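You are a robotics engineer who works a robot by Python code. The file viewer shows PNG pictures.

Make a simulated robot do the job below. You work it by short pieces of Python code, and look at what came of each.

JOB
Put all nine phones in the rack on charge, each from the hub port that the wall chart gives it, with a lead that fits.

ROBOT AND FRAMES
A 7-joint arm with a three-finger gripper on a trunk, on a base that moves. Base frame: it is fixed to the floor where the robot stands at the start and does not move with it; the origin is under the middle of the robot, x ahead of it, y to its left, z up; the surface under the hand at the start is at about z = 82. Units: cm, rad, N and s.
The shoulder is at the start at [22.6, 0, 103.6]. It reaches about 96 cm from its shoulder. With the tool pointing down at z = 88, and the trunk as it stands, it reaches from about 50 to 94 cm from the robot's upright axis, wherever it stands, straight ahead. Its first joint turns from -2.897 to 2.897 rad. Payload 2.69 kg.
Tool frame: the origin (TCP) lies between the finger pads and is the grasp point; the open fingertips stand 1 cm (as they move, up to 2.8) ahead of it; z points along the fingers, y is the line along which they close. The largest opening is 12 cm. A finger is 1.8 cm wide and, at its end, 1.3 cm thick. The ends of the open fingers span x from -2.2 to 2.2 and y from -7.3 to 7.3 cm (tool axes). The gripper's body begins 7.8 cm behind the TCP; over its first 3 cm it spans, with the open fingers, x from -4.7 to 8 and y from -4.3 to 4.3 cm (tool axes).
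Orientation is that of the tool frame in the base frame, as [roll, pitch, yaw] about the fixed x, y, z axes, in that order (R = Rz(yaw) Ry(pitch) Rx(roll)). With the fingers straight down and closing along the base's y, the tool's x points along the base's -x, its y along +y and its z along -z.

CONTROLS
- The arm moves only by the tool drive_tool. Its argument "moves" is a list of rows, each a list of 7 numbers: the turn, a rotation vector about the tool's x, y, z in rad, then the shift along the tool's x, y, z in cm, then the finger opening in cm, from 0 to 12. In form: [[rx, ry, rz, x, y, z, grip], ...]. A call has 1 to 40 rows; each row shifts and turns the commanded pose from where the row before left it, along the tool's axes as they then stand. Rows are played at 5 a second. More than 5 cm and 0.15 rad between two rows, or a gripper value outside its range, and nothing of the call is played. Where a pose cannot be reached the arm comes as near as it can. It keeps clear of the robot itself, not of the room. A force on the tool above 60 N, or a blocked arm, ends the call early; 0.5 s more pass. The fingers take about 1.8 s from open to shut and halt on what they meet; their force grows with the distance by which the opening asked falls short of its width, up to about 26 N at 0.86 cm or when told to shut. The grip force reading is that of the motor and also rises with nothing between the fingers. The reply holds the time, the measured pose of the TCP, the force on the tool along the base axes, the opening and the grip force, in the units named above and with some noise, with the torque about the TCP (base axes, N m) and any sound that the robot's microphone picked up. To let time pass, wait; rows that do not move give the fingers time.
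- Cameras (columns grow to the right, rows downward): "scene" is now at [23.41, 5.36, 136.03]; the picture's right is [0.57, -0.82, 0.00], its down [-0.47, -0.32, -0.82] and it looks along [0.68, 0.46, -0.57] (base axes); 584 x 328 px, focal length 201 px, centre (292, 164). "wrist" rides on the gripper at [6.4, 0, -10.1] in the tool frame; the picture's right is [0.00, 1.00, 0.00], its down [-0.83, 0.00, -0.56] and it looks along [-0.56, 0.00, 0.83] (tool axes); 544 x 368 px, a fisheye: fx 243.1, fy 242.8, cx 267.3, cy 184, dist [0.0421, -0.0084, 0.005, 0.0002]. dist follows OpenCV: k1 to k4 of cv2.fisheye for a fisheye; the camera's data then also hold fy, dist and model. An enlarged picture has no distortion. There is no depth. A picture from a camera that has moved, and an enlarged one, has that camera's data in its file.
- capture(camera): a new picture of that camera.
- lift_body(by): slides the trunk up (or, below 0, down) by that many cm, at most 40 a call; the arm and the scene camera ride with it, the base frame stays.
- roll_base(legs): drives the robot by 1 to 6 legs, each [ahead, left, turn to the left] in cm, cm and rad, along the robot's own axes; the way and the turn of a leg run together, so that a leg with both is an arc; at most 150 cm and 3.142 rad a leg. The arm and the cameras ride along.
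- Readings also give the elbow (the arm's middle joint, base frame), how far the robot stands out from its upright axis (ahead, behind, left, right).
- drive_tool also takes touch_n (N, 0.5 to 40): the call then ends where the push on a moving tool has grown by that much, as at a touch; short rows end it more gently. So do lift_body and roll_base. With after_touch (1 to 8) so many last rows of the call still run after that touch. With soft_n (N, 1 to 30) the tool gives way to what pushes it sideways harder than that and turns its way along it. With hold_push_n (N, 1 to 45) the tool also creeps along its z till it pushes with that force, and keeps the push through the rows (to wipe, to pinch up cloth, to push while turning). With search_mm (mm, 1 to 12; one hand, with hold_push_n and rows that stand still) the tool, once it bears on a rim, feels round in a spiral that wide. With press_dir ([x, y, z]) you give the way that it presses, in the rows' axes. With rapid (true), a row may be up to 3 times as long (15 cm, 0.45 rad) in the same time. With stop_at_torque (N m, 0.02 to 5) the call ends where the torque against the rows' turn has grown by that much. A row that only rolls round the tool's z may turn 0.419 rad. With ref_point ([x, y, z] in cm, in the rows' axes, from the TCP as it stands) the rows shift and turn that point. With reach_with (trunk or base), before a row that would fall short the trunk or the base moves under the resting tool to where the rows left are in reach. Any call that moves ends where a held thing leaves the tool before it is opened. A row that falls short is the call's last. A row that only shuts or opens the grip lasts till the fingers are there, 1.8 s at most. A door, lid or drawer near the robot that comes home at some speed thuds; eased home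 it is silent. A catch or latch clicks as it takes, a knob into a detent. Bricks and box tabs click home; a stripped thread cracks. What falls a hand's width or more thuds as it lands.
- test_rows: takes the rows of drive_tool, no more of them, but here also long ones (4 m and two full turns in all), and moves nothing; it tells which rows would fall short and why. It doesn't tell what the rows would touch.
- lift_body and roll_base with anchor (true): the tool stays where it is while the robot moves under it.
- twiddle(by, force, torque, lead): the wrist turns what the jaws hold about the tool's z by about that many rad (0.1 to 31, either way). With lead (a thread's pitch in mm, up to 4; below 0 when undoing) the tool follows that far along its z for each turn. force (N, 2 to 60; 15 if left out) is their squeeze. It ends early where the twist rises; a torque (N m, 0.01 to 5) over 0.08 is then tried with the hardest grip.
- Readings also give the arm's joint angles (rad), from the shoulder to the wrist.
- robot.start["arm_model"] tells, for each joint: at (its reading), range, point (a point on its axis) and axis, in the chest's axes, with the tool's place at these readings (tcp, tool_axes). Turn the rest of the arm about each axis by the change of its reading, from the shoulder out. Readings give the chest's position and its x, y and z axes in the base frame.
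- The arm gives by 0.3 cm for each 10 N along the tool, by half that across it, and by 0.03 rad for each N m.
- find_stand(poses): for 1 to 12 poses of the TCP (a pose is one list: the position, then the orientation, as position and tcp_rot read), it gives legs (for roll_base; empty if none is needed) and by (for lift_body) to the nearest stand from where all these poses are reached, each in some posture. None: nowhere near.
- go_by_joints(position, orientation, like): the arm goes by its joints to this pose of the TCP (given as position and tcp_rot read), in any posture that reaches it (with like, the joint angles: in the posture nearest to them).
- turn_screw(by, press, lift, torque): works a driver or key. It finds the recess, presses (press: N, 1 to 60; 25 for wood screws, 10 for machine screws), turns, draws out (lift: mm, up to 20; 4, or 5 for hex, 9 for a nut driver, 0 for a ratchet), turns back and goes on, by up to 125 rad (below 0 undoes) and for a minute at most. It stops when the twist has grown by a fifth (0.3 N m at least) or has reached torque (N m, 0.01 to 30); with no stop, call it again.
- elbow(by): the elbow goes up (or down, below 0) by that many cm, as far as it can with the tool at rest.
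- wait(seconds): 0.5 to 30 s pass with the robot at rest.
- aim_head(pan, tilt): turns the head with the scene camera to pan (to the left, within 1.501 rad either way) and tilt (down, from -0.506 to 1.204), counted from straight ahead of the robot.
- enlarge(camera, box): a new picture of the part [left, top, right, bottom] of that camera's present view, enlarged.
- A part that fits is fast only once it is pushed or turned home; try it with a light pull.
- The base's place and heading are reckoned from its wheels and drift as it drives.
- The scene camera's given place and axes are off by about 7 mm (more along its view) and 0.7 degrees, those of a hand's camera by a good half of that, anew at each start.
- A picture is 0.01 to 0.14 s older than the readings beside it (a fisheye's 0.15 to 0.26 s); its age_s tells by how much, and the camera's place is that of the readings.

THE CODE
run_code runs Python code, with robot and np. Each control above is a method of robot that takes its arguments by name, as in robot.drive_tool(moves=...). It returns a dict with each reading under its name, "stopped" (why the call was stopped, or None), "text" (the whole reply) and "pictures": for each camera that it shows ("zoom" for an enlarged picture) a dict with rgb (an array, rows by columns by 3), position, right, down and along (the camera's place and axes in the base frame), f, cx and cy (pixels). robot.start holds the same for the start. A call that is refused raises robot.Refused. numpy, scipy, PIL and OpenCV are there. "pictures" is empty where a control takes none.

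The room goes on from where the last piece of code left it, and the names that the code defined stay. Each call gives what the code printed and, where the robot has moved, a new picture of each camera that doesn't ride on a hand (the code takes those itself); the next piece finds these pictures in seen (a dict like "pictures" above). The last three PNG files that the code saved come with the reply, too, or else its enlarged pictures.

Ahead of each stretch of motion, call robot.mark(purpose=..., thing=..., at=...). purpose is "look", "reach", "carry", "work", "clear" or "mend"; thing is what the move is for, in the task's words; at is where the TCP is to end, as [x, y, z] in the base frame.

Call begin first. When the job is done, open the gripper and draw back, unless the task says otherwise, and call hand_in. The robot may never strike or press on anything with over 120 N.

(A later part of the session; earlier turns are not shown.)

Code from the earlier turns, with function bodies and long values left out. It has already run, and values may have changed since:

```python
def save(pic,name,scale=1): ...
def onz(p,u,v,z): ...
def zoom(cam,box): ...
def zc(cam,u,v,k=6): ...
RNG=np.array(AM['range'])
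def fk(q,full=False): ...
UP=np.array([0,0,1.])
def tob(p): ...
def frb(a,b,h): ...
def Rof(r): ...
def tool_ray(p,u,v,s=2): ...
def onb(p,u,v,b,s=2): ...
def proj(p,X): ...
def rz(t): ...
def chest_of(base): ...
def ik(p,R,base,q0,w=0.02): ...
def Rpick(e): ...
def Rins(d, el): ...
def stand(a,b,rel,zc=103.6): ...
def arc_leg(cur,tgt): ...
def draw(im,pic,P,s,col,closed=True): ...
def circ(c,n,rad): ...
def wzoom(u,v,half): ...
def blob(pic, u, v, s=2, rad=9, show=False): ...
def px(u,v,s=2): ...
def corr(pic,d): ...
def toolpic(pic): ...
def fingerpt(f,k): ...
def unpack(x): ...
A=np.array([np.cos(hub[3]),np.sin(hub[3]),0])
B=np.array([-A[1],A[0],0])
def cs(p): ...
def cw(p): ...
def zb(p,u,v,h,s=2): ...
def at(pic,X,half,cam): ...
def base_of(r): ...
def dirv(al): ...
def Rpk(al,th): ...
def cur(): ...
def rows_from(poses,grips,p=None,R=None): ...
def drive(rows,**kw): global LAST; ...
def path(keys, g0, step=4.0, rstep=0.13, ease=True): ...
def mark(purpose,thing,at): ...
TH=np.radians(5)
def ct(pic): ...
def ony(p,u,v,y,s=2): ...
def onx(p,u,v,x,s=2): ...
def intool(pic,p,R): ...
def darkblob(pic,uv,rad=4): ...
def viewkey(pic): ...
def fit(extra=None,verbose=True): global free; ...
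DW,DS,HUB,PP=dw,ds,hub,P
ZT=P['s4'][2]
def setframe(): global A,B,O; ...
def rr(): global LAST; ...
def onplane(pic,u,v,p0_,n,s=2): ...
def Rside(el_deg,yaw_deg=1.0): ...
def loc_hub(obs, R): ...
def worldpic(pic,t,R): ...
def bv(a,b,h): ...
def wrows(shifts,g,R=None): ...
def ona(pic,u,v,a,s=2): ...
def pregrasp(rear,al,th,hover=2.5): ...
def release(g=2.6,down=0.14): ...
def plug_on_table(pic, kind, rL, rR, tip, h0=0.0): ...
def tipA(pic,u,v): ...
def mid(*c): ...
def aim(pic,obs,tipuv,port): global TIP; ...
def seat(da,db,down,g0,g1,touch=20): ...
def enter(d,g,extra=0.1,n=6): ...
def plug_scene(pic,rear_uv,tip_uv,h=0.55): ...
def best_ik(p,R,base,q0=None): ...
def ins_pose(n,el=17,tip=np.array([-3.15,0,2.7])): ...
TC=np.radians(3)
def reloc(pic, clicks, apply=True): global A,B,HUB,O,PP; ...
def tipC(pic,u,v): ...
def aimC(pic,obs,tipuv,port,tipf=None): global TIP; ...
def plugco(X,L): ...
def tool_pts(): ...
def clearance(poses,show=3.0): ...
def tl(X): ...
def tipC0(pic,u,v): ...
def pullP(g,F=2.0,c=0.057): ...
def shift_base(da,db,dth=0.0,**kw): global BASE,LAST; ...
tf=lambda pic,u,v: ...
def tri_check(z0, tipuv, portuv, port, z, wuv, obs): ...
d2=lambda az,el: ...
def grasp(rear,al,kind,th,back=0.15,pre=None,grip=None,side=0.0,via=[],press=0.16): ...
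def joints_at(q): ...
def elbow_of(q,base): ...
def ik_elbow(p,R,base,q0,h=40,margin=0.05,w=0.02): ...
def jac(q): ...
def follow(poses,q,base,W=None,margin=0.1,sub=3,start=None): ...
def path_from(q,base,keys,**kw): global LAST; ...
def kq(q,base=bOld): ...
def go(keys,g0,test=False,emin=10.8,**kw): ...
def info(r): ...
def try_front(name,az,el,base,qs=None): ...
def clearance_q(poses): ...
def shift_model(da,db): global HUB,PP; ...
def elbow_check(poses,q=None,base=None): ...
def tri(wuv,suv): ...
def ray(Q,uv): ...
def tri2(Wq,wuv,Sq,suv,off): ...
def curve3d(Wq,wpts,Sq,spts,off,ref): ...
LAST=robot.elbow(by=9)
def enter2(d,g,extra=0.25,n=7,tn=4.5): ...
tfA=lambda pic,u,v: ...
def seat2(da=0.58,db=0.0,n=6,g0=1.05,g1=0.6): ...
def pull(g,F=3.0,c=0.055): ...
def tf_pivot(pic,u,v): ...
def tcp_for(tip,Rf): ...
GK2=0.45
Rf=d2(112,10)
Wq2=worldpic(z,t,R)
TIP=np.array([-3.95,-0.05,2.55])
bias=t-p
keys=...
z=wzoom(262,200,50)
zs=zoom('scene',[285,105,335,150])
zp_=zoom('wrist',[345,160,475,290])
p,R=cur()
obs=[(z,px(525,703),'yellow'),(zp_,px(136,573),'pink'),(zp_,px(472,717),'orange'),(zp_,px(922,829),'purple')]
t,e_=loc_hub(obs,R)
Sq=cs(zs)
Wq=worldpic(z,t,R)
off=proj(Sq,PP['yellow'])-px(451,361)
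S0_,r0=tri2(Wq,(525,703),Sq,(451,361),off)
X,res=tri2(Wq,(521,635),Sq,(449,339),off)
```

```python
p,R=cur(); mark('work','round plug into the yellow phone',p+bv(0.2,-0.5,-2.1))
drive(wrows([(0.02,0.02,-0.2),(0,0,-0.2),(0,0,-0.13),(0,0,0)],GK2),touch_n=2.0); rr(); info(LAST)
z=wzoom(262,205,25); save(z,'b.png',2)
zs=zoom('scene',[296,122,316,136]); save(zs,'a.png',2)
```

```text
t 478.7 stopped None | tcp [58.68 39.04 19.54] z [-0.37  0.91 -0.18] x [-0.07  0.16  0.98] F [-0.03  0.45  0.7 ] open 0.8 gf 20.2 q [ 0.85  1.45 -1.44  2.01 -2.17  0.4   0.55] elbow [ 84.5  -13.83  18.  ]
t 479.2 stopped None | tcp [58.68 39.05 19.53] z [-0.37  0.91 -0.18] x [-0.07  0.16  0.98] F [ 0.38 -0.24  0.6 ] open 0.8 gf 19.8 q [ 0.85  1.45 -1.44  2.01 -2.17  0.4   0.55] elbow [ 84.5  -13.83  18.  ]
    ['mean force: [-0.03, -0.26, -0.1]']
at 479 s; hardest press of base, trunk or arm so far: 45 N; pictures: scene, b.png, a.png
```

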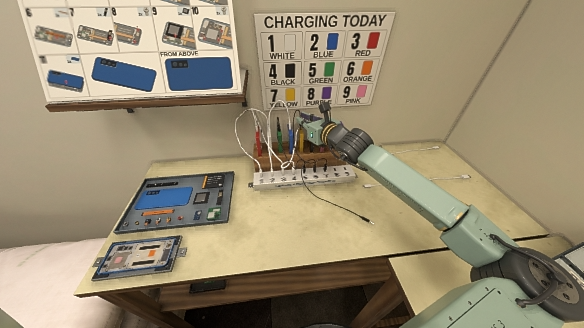

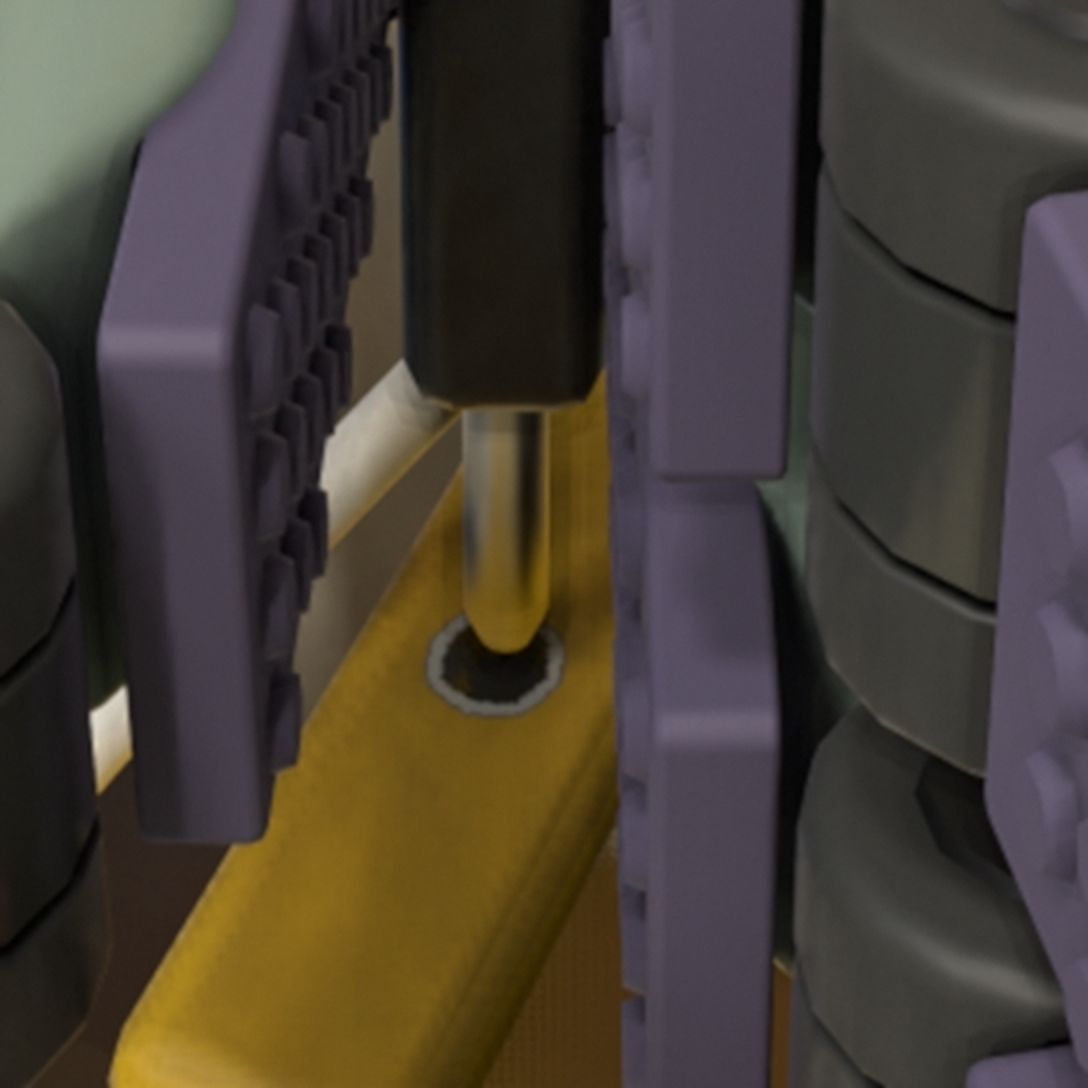

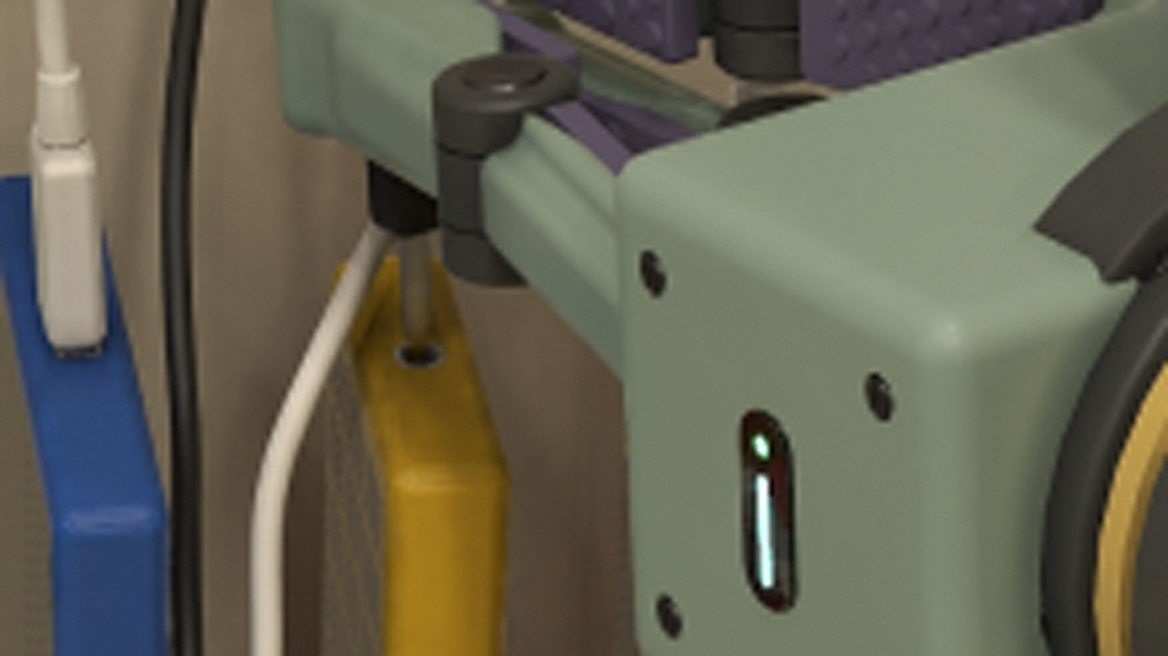

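```python
dh=-dirv(np.radians(112)); u=np.array([dh@A,dh@B])
rows=wrows([(0.0,-0.05,-0.08),(0.01,-0.02,-0.15),(0.01,-0.02,-0.15),(0.01,-0.02,-0.12),(0,0,0)],GK2)
drive(rows,touch_n=4.0); rr(); info(LAST)
z=wzoom(262,200,30); save(z,'b.png',2)
```

```text
t 480.4 stopped None | tcp [58.48 38.87 19.17] z [-0.37  0.91 -0.17] x [-0.07  0.16  0.99] F [0.1  0.41 2.1 ] open 0.8 gf 19.8 q [ 0.86  1.44 -1.45  2.01 -2.19  0.4   0.55] elbow [ 83.95 -13.99  17.49]
t 480.9 stopped None | tcp [58.49 38.86 19.17] z [-0.37  0.91 -0.17] x [-0.06  0.16  0.99] F [-0.86  1.23  2.2 ] open 0.8 gf 20.3 q [ 0.86  1.44 -1.45  2.01 -2.19  0.4   0.55] elbow [ 84.31 -14.11  17.36]
    ['mean force: [0.4, 0.91, 2.7]']
at 481 s; hardest press of base, trunk or arm so far: 45 N; pictures: scene, b.png
```

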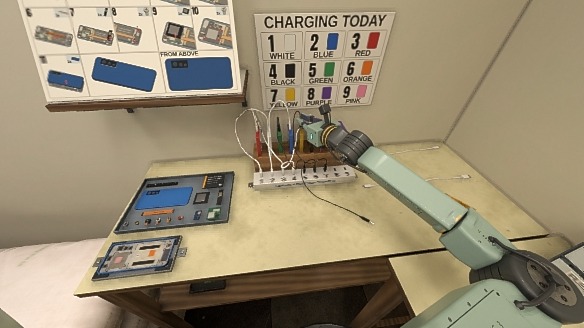

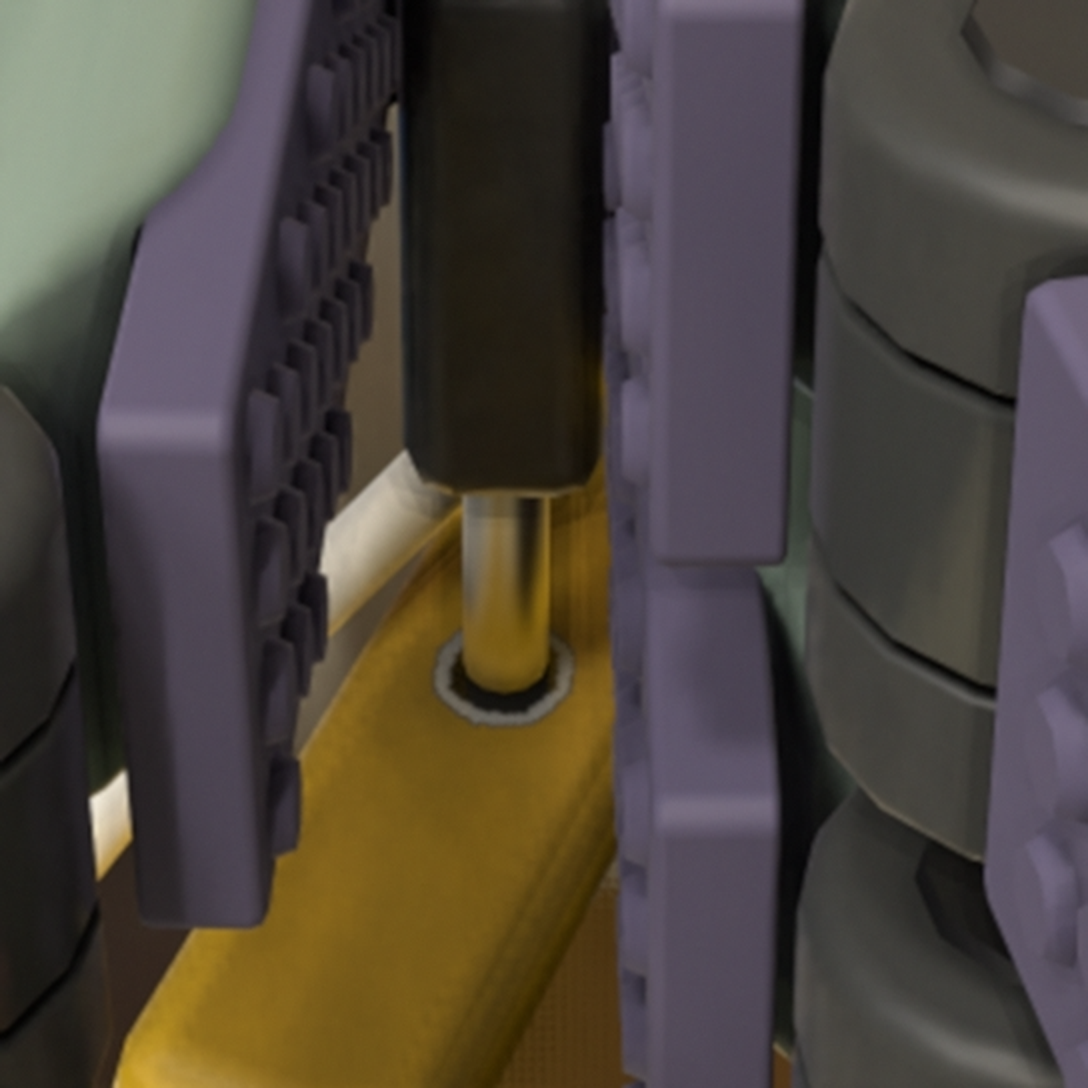

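```python
arc=[(u[0]*s,u[1]*s,h_) for s,h_ in ((0.13,-0.04),(0.15,-0.06),(0.15,-0.08),(0.12,-0.1))]
drive(wrows(arc+[(0,0,-0.15)]*7+[(0,0,0)],GK2),touch_n=9); rr(); info(LAST)
z=wzoom(262,190,40); save(z,'b.png',2)
zs=zoom('scene',[296,122,316,136]); save(zs,'a.png',2)
```

```text
t 483.5 stopped None | tcp [58.82 38.37 18.05] z [-0.37  0.91 -0.16] x [-0.07  0.15  0.99] F [0.29 2.04 8.8 ] open 0.8 gf 19.7 q [ 0.88  1.4  -1.46  2.03 -2.22  0.39  0.54] elbow [ 84.15 -14.6   15.88]
    ['heard: snap']
t 484.1 stopped None | tcp [58.84 38.37 18.04] z [-0.37  0.91 -0.16] x [-0.06  0.15  0.99] F [0.99 1.06 9.2 ] open 0.8 gf 19.9 q [ 0.88  1.4  -1.46  2.03 -2.22  0.39  0.53] elbow [ 84.15 -14.6   15.88]
    ['mean force: [1.13, 1.6, 9.0]']
at 484 s; hardest press of base, trunk or arm so far: 45 N; pictures: scene, b.png, a.png
```

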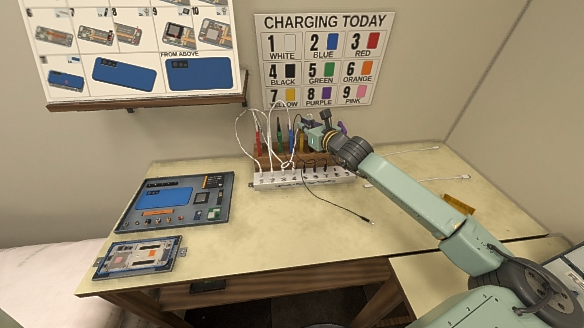

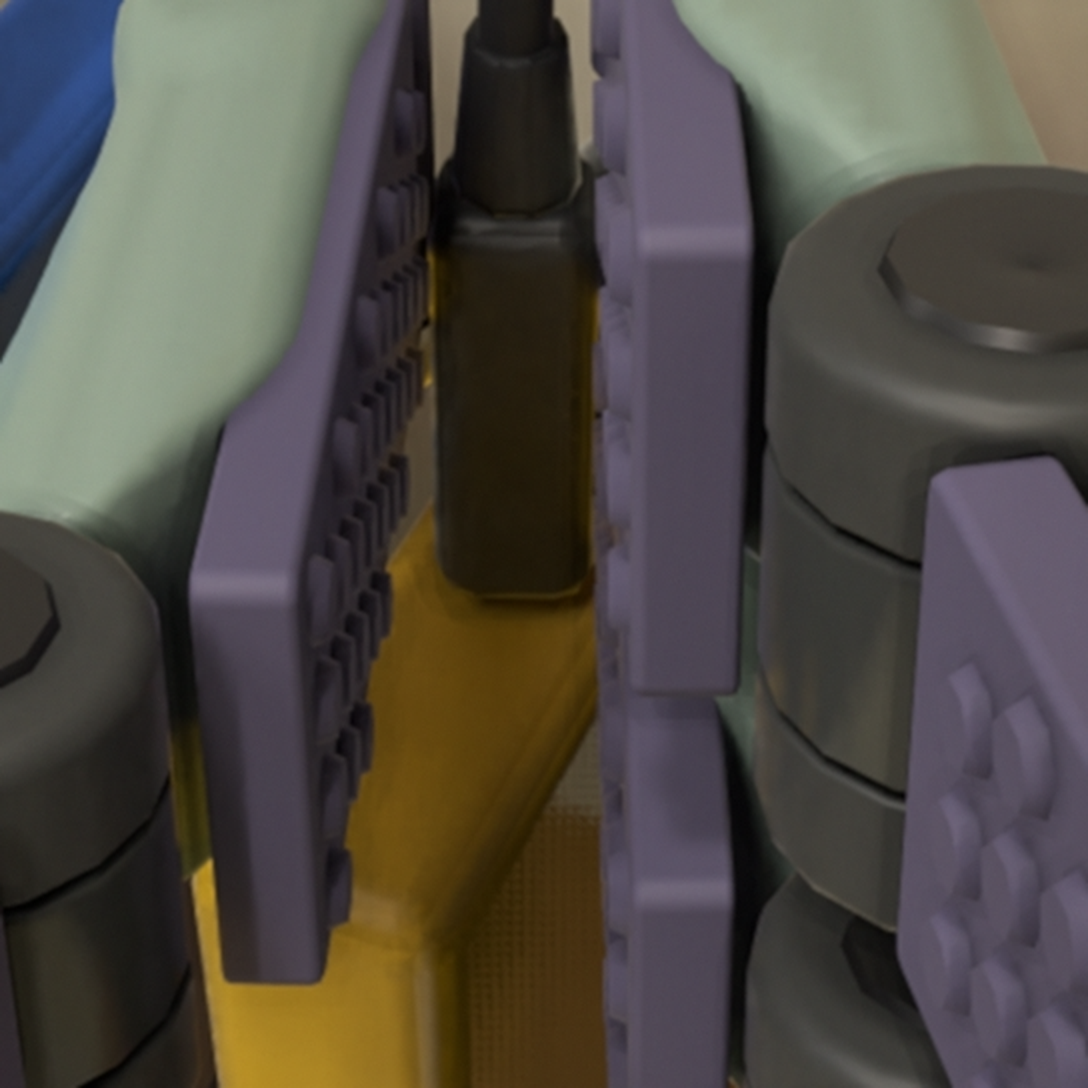

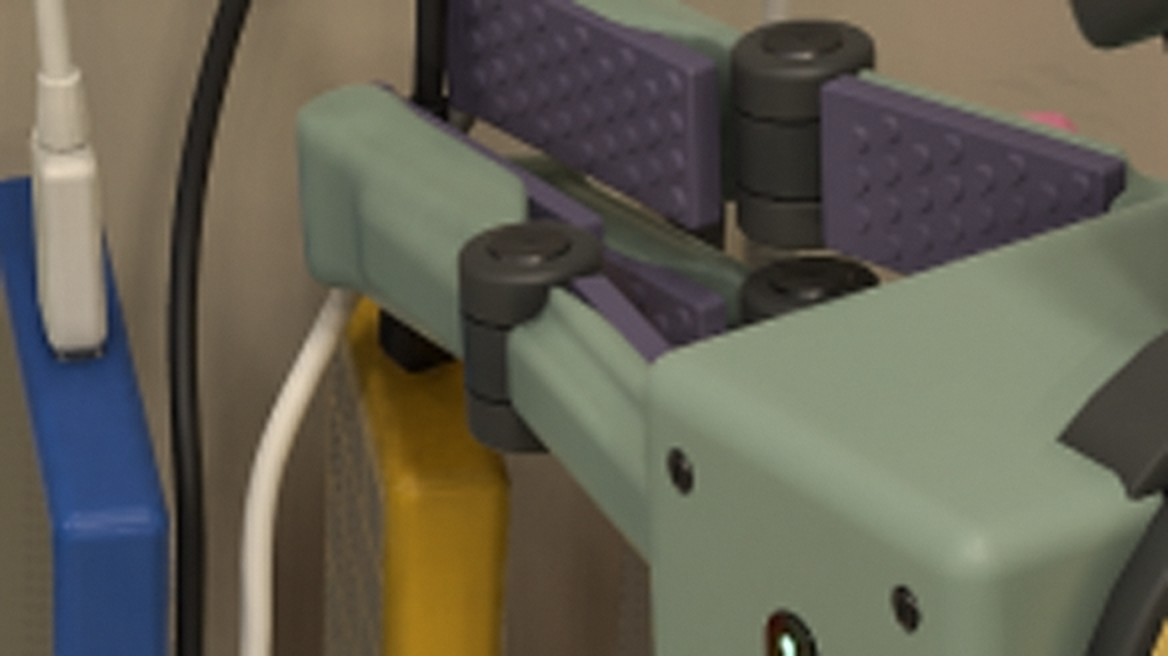

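```python
pullP(GK2,F=1.5); z1=wzoom(262,190,40); save(z1,'b.png',2)
release(1.7,0.1); rr()
zs=zoom('scene',[296,122,316,136]); save(zs,'a.png',2)
zt=zoom('scene',[350,135,460,200]); save(zt,'c.png',2)
```

```text
t 485.1 stopped None | tcp [58.76 38.56 18.28] z [-0.37  0.91 -0.17] x [-0.07  0.16  0.98] F [-0.    0.58 -1.4 ] open 0.8 gf 20.2 q [ 0.87  1.42 -1.46  2.02 -2.2   0.4   0.54] elbow [ 84.32 -14.66  16.68]
    ['mean force: [-0.05, 0.09, -0.97]']
t 485.9 stopped None | tcp [58.8  38.55 18.22] z [-0.37  0.91 -0.17] x [-0.07  0.16  0.98] F [0.43 0.26 0.1 ] open 1.68 gf 0.1 q [ 0.87  1.42 -1.46  2.02 -2.2   0.39  0.54] elbow [ 84.32 -14.66  16.68]
at 486 s; hardest press of base, trunk or arm so far: 45 N; pictures: scene, b.png, a.png, c.png
```

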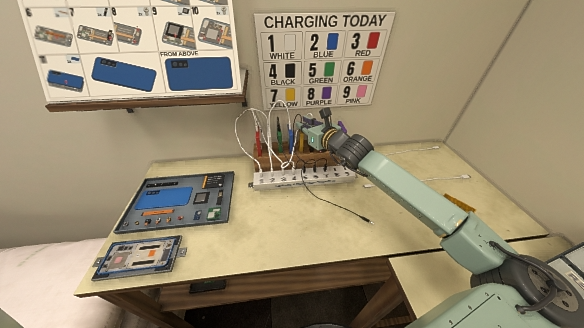

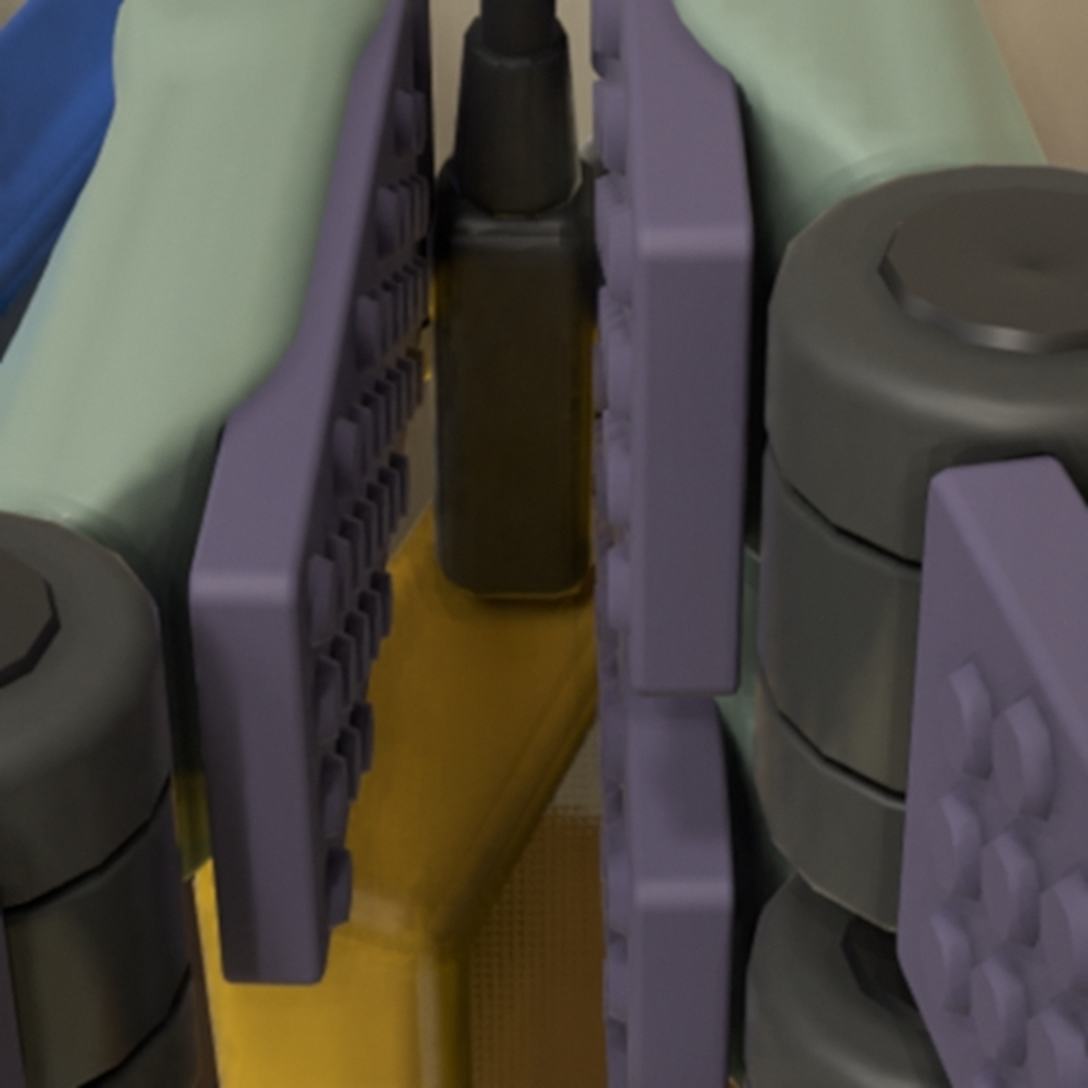

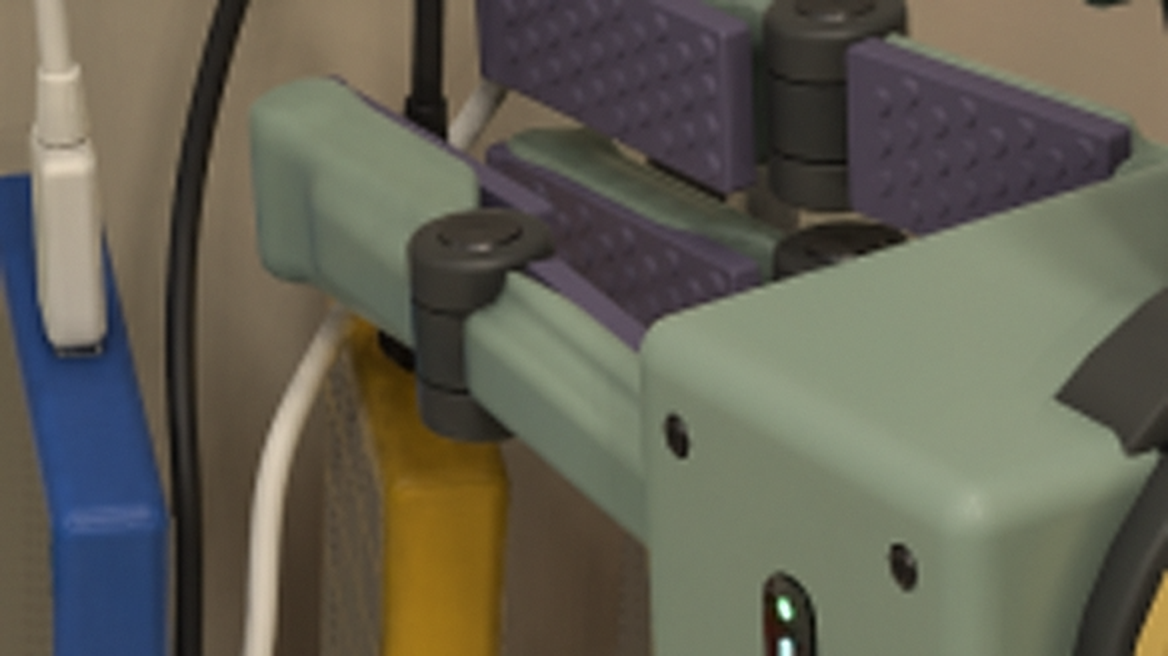

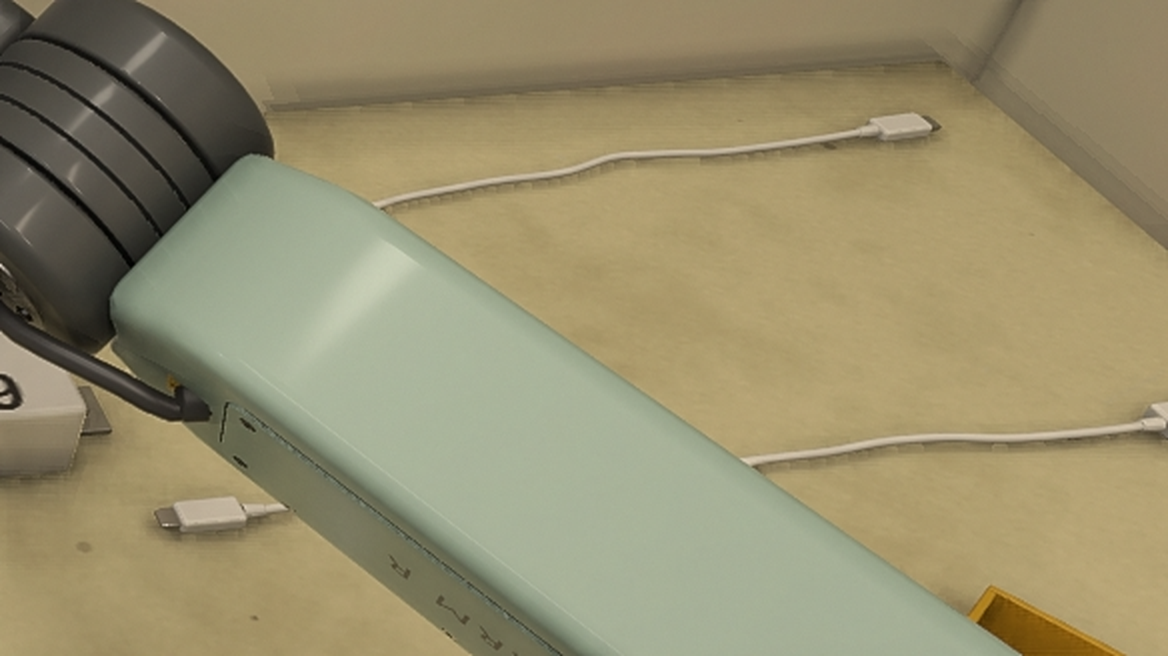

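```python
zs=zoom('scene',[445,165,485,188]); save(zs,'a.png',2)
print(LAST['text'])
```

```text
time: 486.4
position: [82.78, 67.84, 100.33]
tcp_rot: [3.137, -1.395, 1.418]
wrist_force: [-0.1, -0.6, -0.1]
mean force: [-0.42, -0.01, 0.15]
torque: [0.01, -0.03, 0.01]
opening: 1.68
grip_force: 0.0
joint angles: [0.874, 1.422, -1.461, 2.025, -2.197, 0.394, 0.541]
elbow: [77.22, 9.1, 98.79]
trunk travel left (down, up): [-61.6, -0.3]
robot x, y, heading: [22.72, 9.2, 0.484]
stands out: [83.7, 30.6, 30.6, 32.1]
chest position: [34.08, 14.95, 103.86]
chest axes: [[0.8858, 0.4641, 0.0], [-0.4641, 0.8858, 0.0], [0.0, 0.0, 1.0]]
head pan, tilt: [0.421, 0.723]
hardest press of base, trunk or arm so far: 45 N
stops so far: 1
at 486 s; hardest press of base, trunk or arm so far: 45 N; pictures: a.png
```

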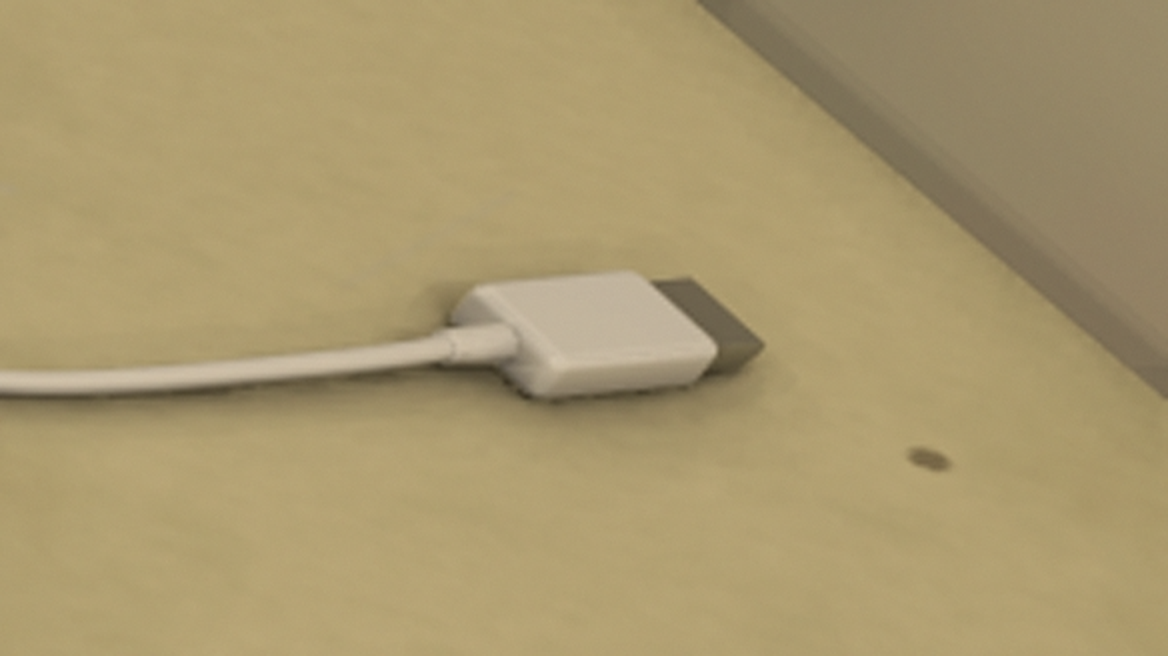

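```python
rear4,al4=plug_scene(zs,(516,323),(728,311),0.78)
Sq=cs(zs); print('wall foot',zb(Sq,700,0,0),zb(Sq,1168,400,0))
pg4,Rg4=pregrasp(rear4,al4,TH,0.0)
print(tob(pg4),TH,TC)
q0=np.array(LAST['joint angles'])
for a_,b_,rel in [(37.9,-42.6,-0.546),(42,-36,-0.546),(43,-34.5,-0.546),(43,-34.5,-0.7),(43,-34.5,-0.85)]:
    for th_ in (TH,np.radians(9)):
        pg4,Rg4=pregrasp(rear4,al4,th_,0.0)
        q,e_,E=ik_elbow(pg4,Rg4,stand(a_,b_,rel,103.86),np.array([0.2,1.3,-0.5,0.8,-0.5,1.4,-1.5]),h=35)
        print(a_,b_,rel,round(np.degrees(th_)),'err %.2f'%e_,q,E)
print(RNG)
```

```text
rear [116.    24.21   0.78] tip [119.09  24.19   0.63] len 3.09 az -0.2
wall foot [124.39  30.36   0.  ] [124.31  22.54   0.  ]
[115.61  24.21   2.9 ] 0.08726646259971647 0.05235987755982989
37.9 -42.6 -0.546 5 err 4.89 [ 0.48  1.59 -1.18  0.2  -2.03  1.41 -2.41] [78.58 -1.82 23.62]
37.9 -42.6 -0.546 9 err 3.96 [ 0.46  1.59 -1.2   0.2  -2.05  1.39 -2.39] [78.28 -1.43 23.61]
42 -36 -0.546 5 err 0.23 [ 0.51  1.6  -1.16  0.2  -2.02  1.6  -2.45] [83.47  3.62 24.04]
42 -36 -0.546 9 err 0.00 [ 0.57  1.86 -2.52  0.55 -0.72  1.3  -2.34] [84.5   0.61 29.27]
43 -34.5 -0.546 5 err 0.00 [ 0.6   1.87 -2.52  0.58 -0.67  1.33 -2.37] [85.95  1.09 29.7 ]
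43 -34.5 -0.546 9 err 0.00 [ 0.64  1.95 -2.52  0.75 -0.72  1.22 -2.29] [85.86 -0.3  32.36]
43 -34.5 -0.7 5 err 0.00 [ 0.44  1.93 -2.52  0.72 -0.67  1.28 -2.28] [88.15 -0.94 31.81]
43 -34.5 -0.7 9 err 0.00 [ 0.46  1.99 -2.52  0.85 -0.72  1.18 -2.21] [87.9  -1.9  33.87]
43 -34.5 -0.85 5 err 0.00 [ 0.26  1.95 -2.52  0.76 -0.67  1.26 -2.22] [89.78 -2.34 32.52]
43 -34.5 -0.85 9 err 0.00 [ 0.27  2.01 -2.52  0.89 -0.73  1.18 -2.15] [89.51 -3.14 34.37]
[[-2.86  2.86]
 [-1.15  2.16]
 [-2.57  2.57]
 [ 0.03  2.57]
 [-2.86  2.86]
 [-2.01  2.01]
 [-3.    3.  ]]
at 486 s; hardest press of base, trunk or arm so far: 45 N; pictures: none, as the robot has not moved
```

```python
b0=base_of(LAST); b1=stand(42.5,-35.3,-0.64,b0[3])
print(tob([b0[0],b0[1],ZT]),b0[2]-np.arctan2(B[1],B[0]),arc_leg(b0,b1))
def before(p1,R1,b0,b1):
    M=rz(b0[2]-b1[2]); return np.array([b0[0],b0[1],0])+M@(p1-np.array([b1[0],b1[1],0])),M@R1
pg4,Rg4=pregrasp(rear4,al4,TH,2.5)
ph=pg4+bv(-4,-2,6); Rh=d2(176,88)
pb,Rb=before(ph,Rh,b0,b1); print(tob(pb))
p,R=cur()
keys=[(p-4.5*R[:,2]+0.6*UP,R,2.0),(frb(68,26,21),d2(125,25),2.3),(frb(88,20,17),d2(155,62),2.3),(pb,Rb,2.3)]
rows=go(keys,1.7,test=True,rstep=0.145)
```

```text
[ 37.85 -42.57   0.  ] -0.5466119035211991 [8.62986861021941, 0.20305738102193874, -0.09338809647880092]
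[101.29  21.14  11.4 ]
clearance {'phones': (0.4, 0)} of 16
 elbow min h 17.4 (row 0) max a 86 end [81.36 -7.96 29.43] q [ 0.67  1.79 -1.62  0.69 -1.36  1.72 -2.11] min limit gap [1.66 0.37 0.94 0.44 0.69 0.23 0.89] err 0.54
 elbow min h 17.4 (row 0) max a 86 end [81.44 -7.94 29.05] q [ 0.67  1.78 -1.58  0.69 -1.4   1.74 -2.11] min limit gap [1.68 0.38 0.98 0.44 0.69 0.21 0.89] err 0.01
16 rows; test: every row is in reach
at 486 s; hardest press of base, trunk or arm so far: 45 N; pictures: scene
```

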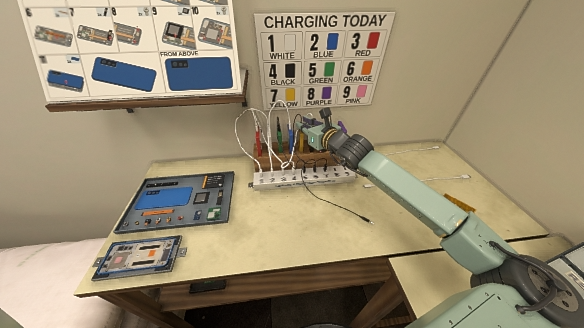

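```python
mark('reach',"big plug of the front white lead",pg4-2.5*UP)
go(keys,1.7,rstep=0.145,emin=14)
shift_base(42.5-37.85,-35.3+42.57,-0.0934)
rr()
zh=zoom('scene',[215,100,375,215]); save(zh,'a.png',2)
```

```text
clearance {'phones': (0.4, 0)} of 16
 elbow min h 17.4 (row 0) max a 86 end [81.36 -7.96 29.43] q [ 0.67  1.79 -1.62  0.69 -1.36  1.72 -2.11] min limit gap [1.66 0.37 0.94 0.44 0.69 0.23 0.89] err 0.54
 elbow min h 17.4 (row 0) max a 86 end [81.44 -7.94 29.05] q [ 0.67  1.78 -1.58  0.69 -1.4   1.74 -2.11] min limit gap [1.68 0.38 0.98 0.44 0.69 0.21 0.89] err 0.01
16 rows; test: every row is in reach
t 490.2 stopped None | tcp [101.05  20.92  11.18] z [-0.04  0.   -1.  ] x [-1.   -0.02  0.04] F [ 0.41 -1.27  0.8 ] open 2.32 gf 0.1 q [ 0.7   1.77 -1.57  0.73 -1.41  1.74 -2.09] elbow [81.81 -8.66 28.81]
t 491.7 stopped None | tcp [111.17  21.79  11.28] z [-0.04  0.   -1.  ] x [-1.    0.07  0.04] F [ 0.09 -0.53 -0.4 ] open 2.32 gf 0.1 q [ 0.7   1.77 -1.57  0.73 -1.41  1.74 -2.08] elbow [89.41 -5.89 29.03]
base [ 42.45 -35.33   0.  ] -0.6407310136643013
at 492 s; hardest press of base, trunk or arm so far: 45 N; pictures: scene, a.png
```

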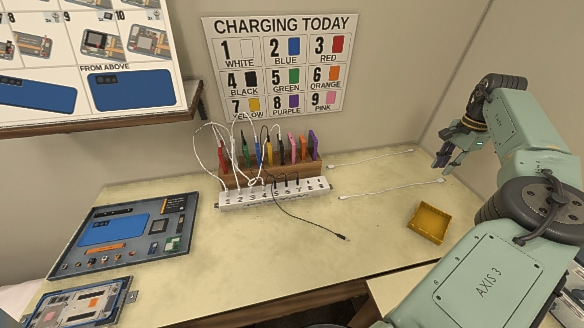

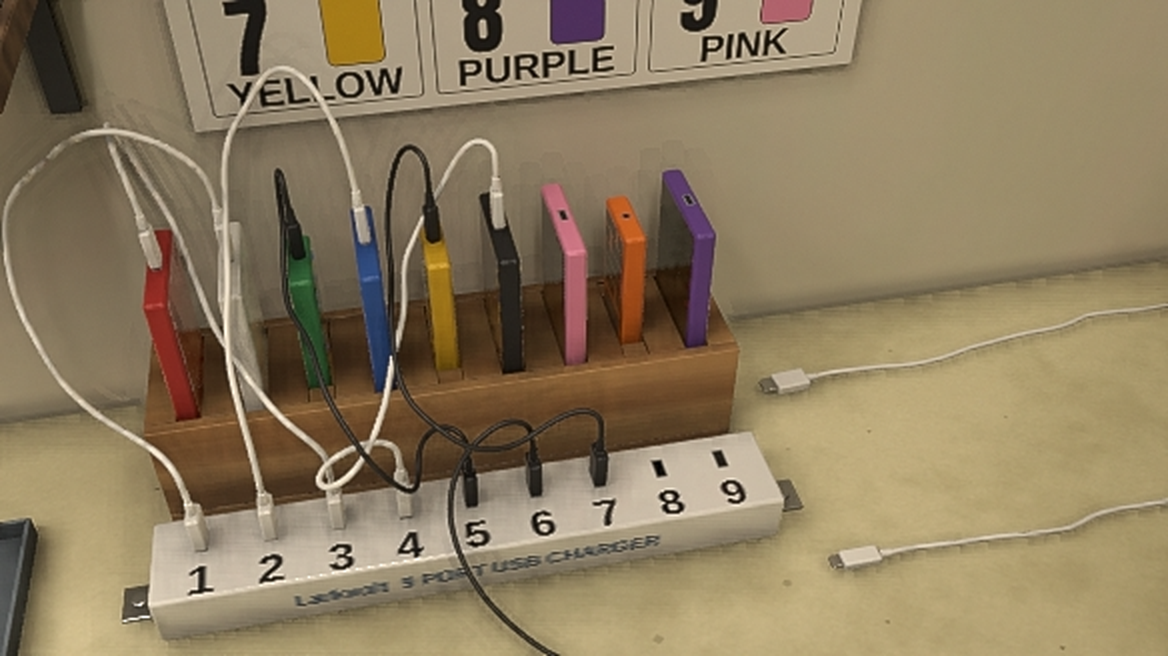

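```python
reloc(zh,{'h8':(659,468),'h9':(720,459),'pink':(563,215),'orange':(626,215),'purple':(688,199)},apply=False)
zs=zoom('scene',[420,168,460,191]); save(zs,'a.png',2)
```

```text
drift a,b 0.1492361868552717 -0.06835462382400048 turn deg -0.13563948635316678 res 0.34261861996469634
at 492 s; hardest press of base, trunk or arm so far: 45 N; pictures: a.png
```

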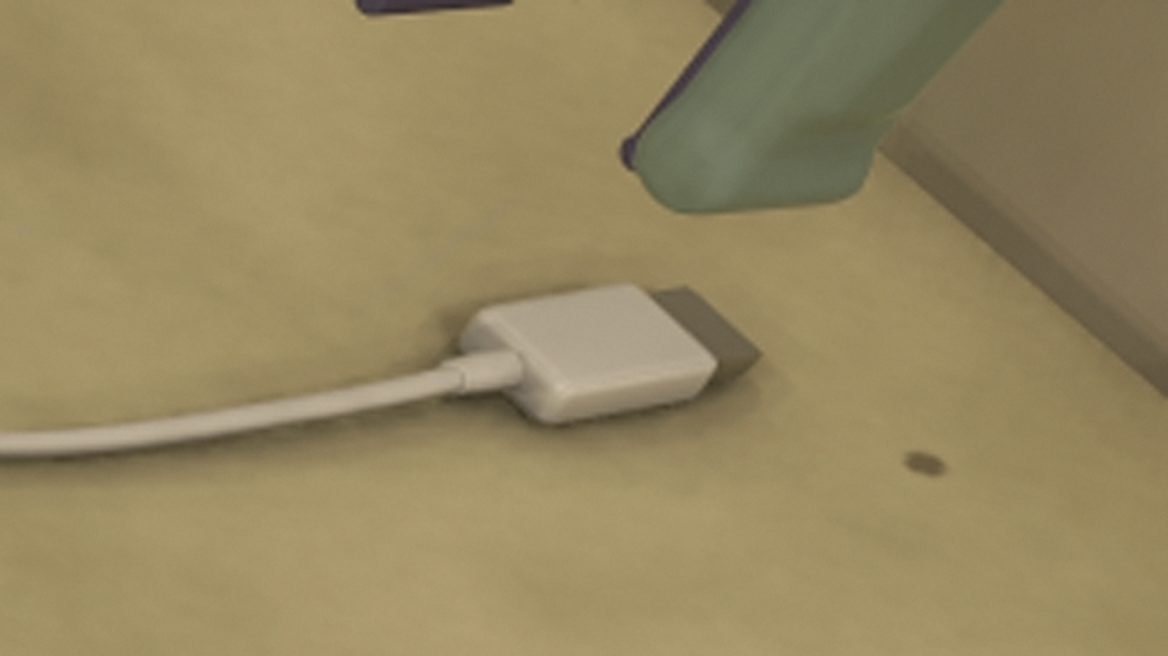

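```python
shift_model(0.15,-0.07)
rear4,al4=plug_scene(zs,(524,350),(724,320),0.78)
pg4,Rg4=pregrasp(rear4,al4,TH,2.5)
go([(pg4+bv(-0.8,-0.4,2.2),Rg4,2.3),(pg4,Rg4,2.3)],2.3,step=3,rstep=0.145,emin=14); rr()
z=wzoom(262,160,45); save(z,'b.png',2)
```

```text
rear [116.01  24.05   0.78] tip [119.07  24.06   0.63] len 3.06 az 0.2
clearance {'table': (2.5, 4)} of 5
 elbow min h 25.9 (row 4) max a 89 end [88.03 -1.4  25.87] q [ 0.57  1.69 -1.64  0.52 -1.52  1.59 -2.27] min limit gap [2.2  0.4  0.92 0.49 1.35 0.29 0.73] err 0.00
 elbow min h 25.9 (row 4) max a 89 end [88.03 -1.4  25.87] q [ 0.57  1.69 -1.64  0.52 -1.52  1.59 -2.27] min limit gap [2.2  0.4  0.92 0.49 1.35 0.29 0.73] err 0.00
5 rows; test: every row is in reach
t 493.7 stopped None | tcp [115.71  24.2    5.38] z [ 0.09 -0.   -1.  ] x [-1.   -0.   -0.09] F [ 0.   -0.58 -0.2 ] open 2.32 gf 0.0 q [ 0.56  1.69 -1.64  0.5  -1.52  1.59 -2.27] elbow [87.78 -0.94 25.91]
at 494 s; hardest press of base, trunk or arm so far: 45 N; pictures: scene, b.png
```

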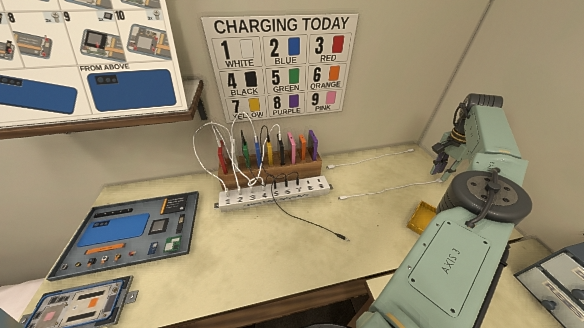

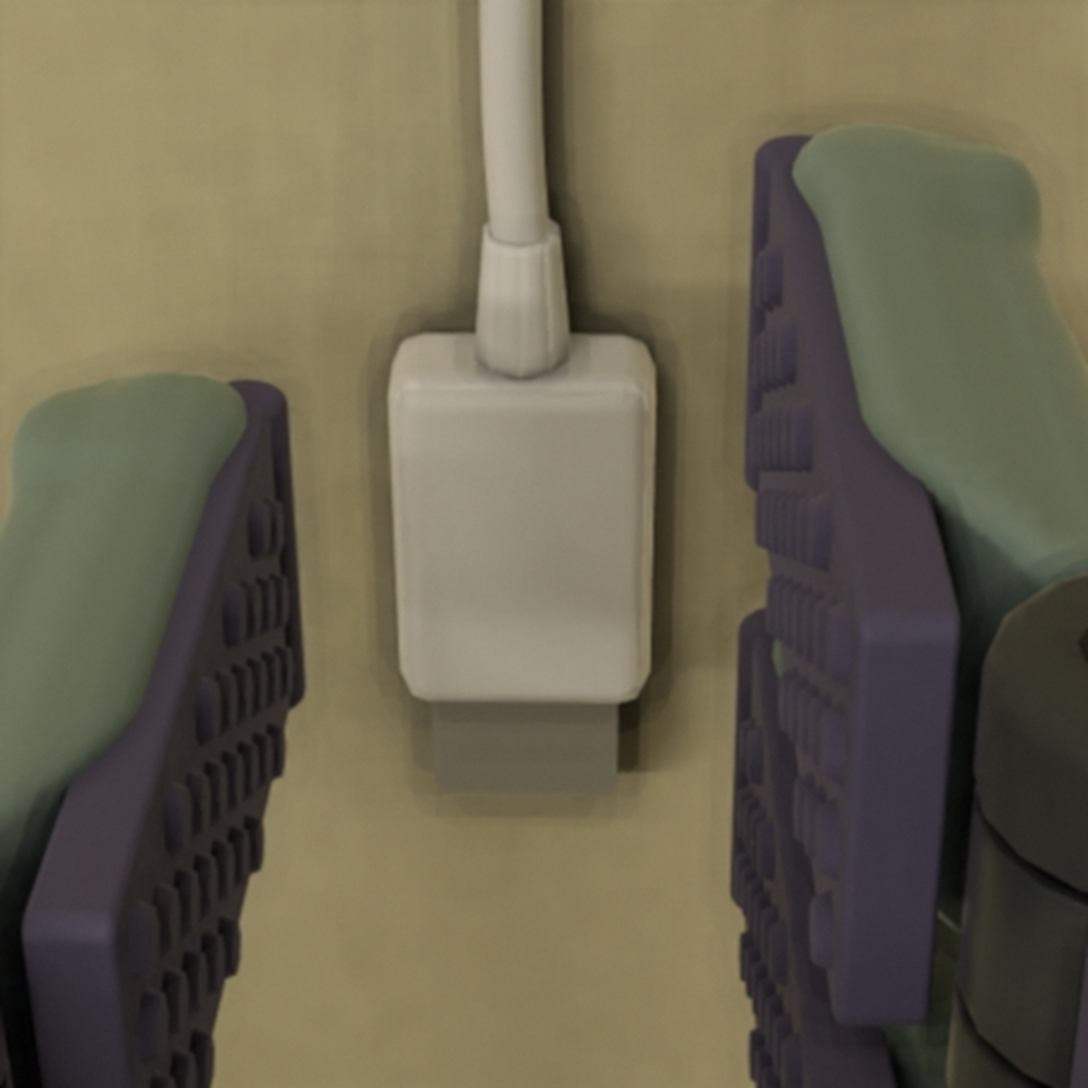

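```python
rearW,alW=plug_on_table(z,'A',(389,392),(657,392),(526,793))
r=grasp(rearW,alW,'A',TH,back=0.15,pre=2.3,grip=1.05,press=0.14); info(LAST)
z=wzoom(262,180,50); save(z,'b.png',2)
```

```text
width 1.54 length 3.17 rear [116.12  24.15   0.  ] azimuth -0.6 in tool [ 0.08 -0.04  5.43]
t 498.1 stopped None | tcp [115.71  24.18   3.05] z [ 0.09 -0.   -1.  ] x [-1.    0.01 -0.09] F [-0.36  0.02  2.1 ] open 1.58 gf 13.5 q [ 0.58  1.66 -1.65  0.54 -1.52  1.55 -2.24] elbow [88.3  -1.68 24.83]
    ['mean force: [0.43, 0.35, 2.75]', 'a touch in row 10; it went on from row 12']
t 498.6 stopped None | tcp [115.71  24.17   3.05] z [ 0.09 -0.   -1.  ] x [-1.    0.01 -0.09] F [-0.24  0.79  3.5 ] open 1.58 gf 13.9 q [ 0.58  1.66 -1.65  0.54 -1.52  1.55 -2.24] elbow [88.3  -1.68 24.83]
    ['mean force: [0.16, 0.27, 2.59]']
at 499 s; hardest press of base, trunk or arm so far: 45 N; pictures: scene, b.png
```

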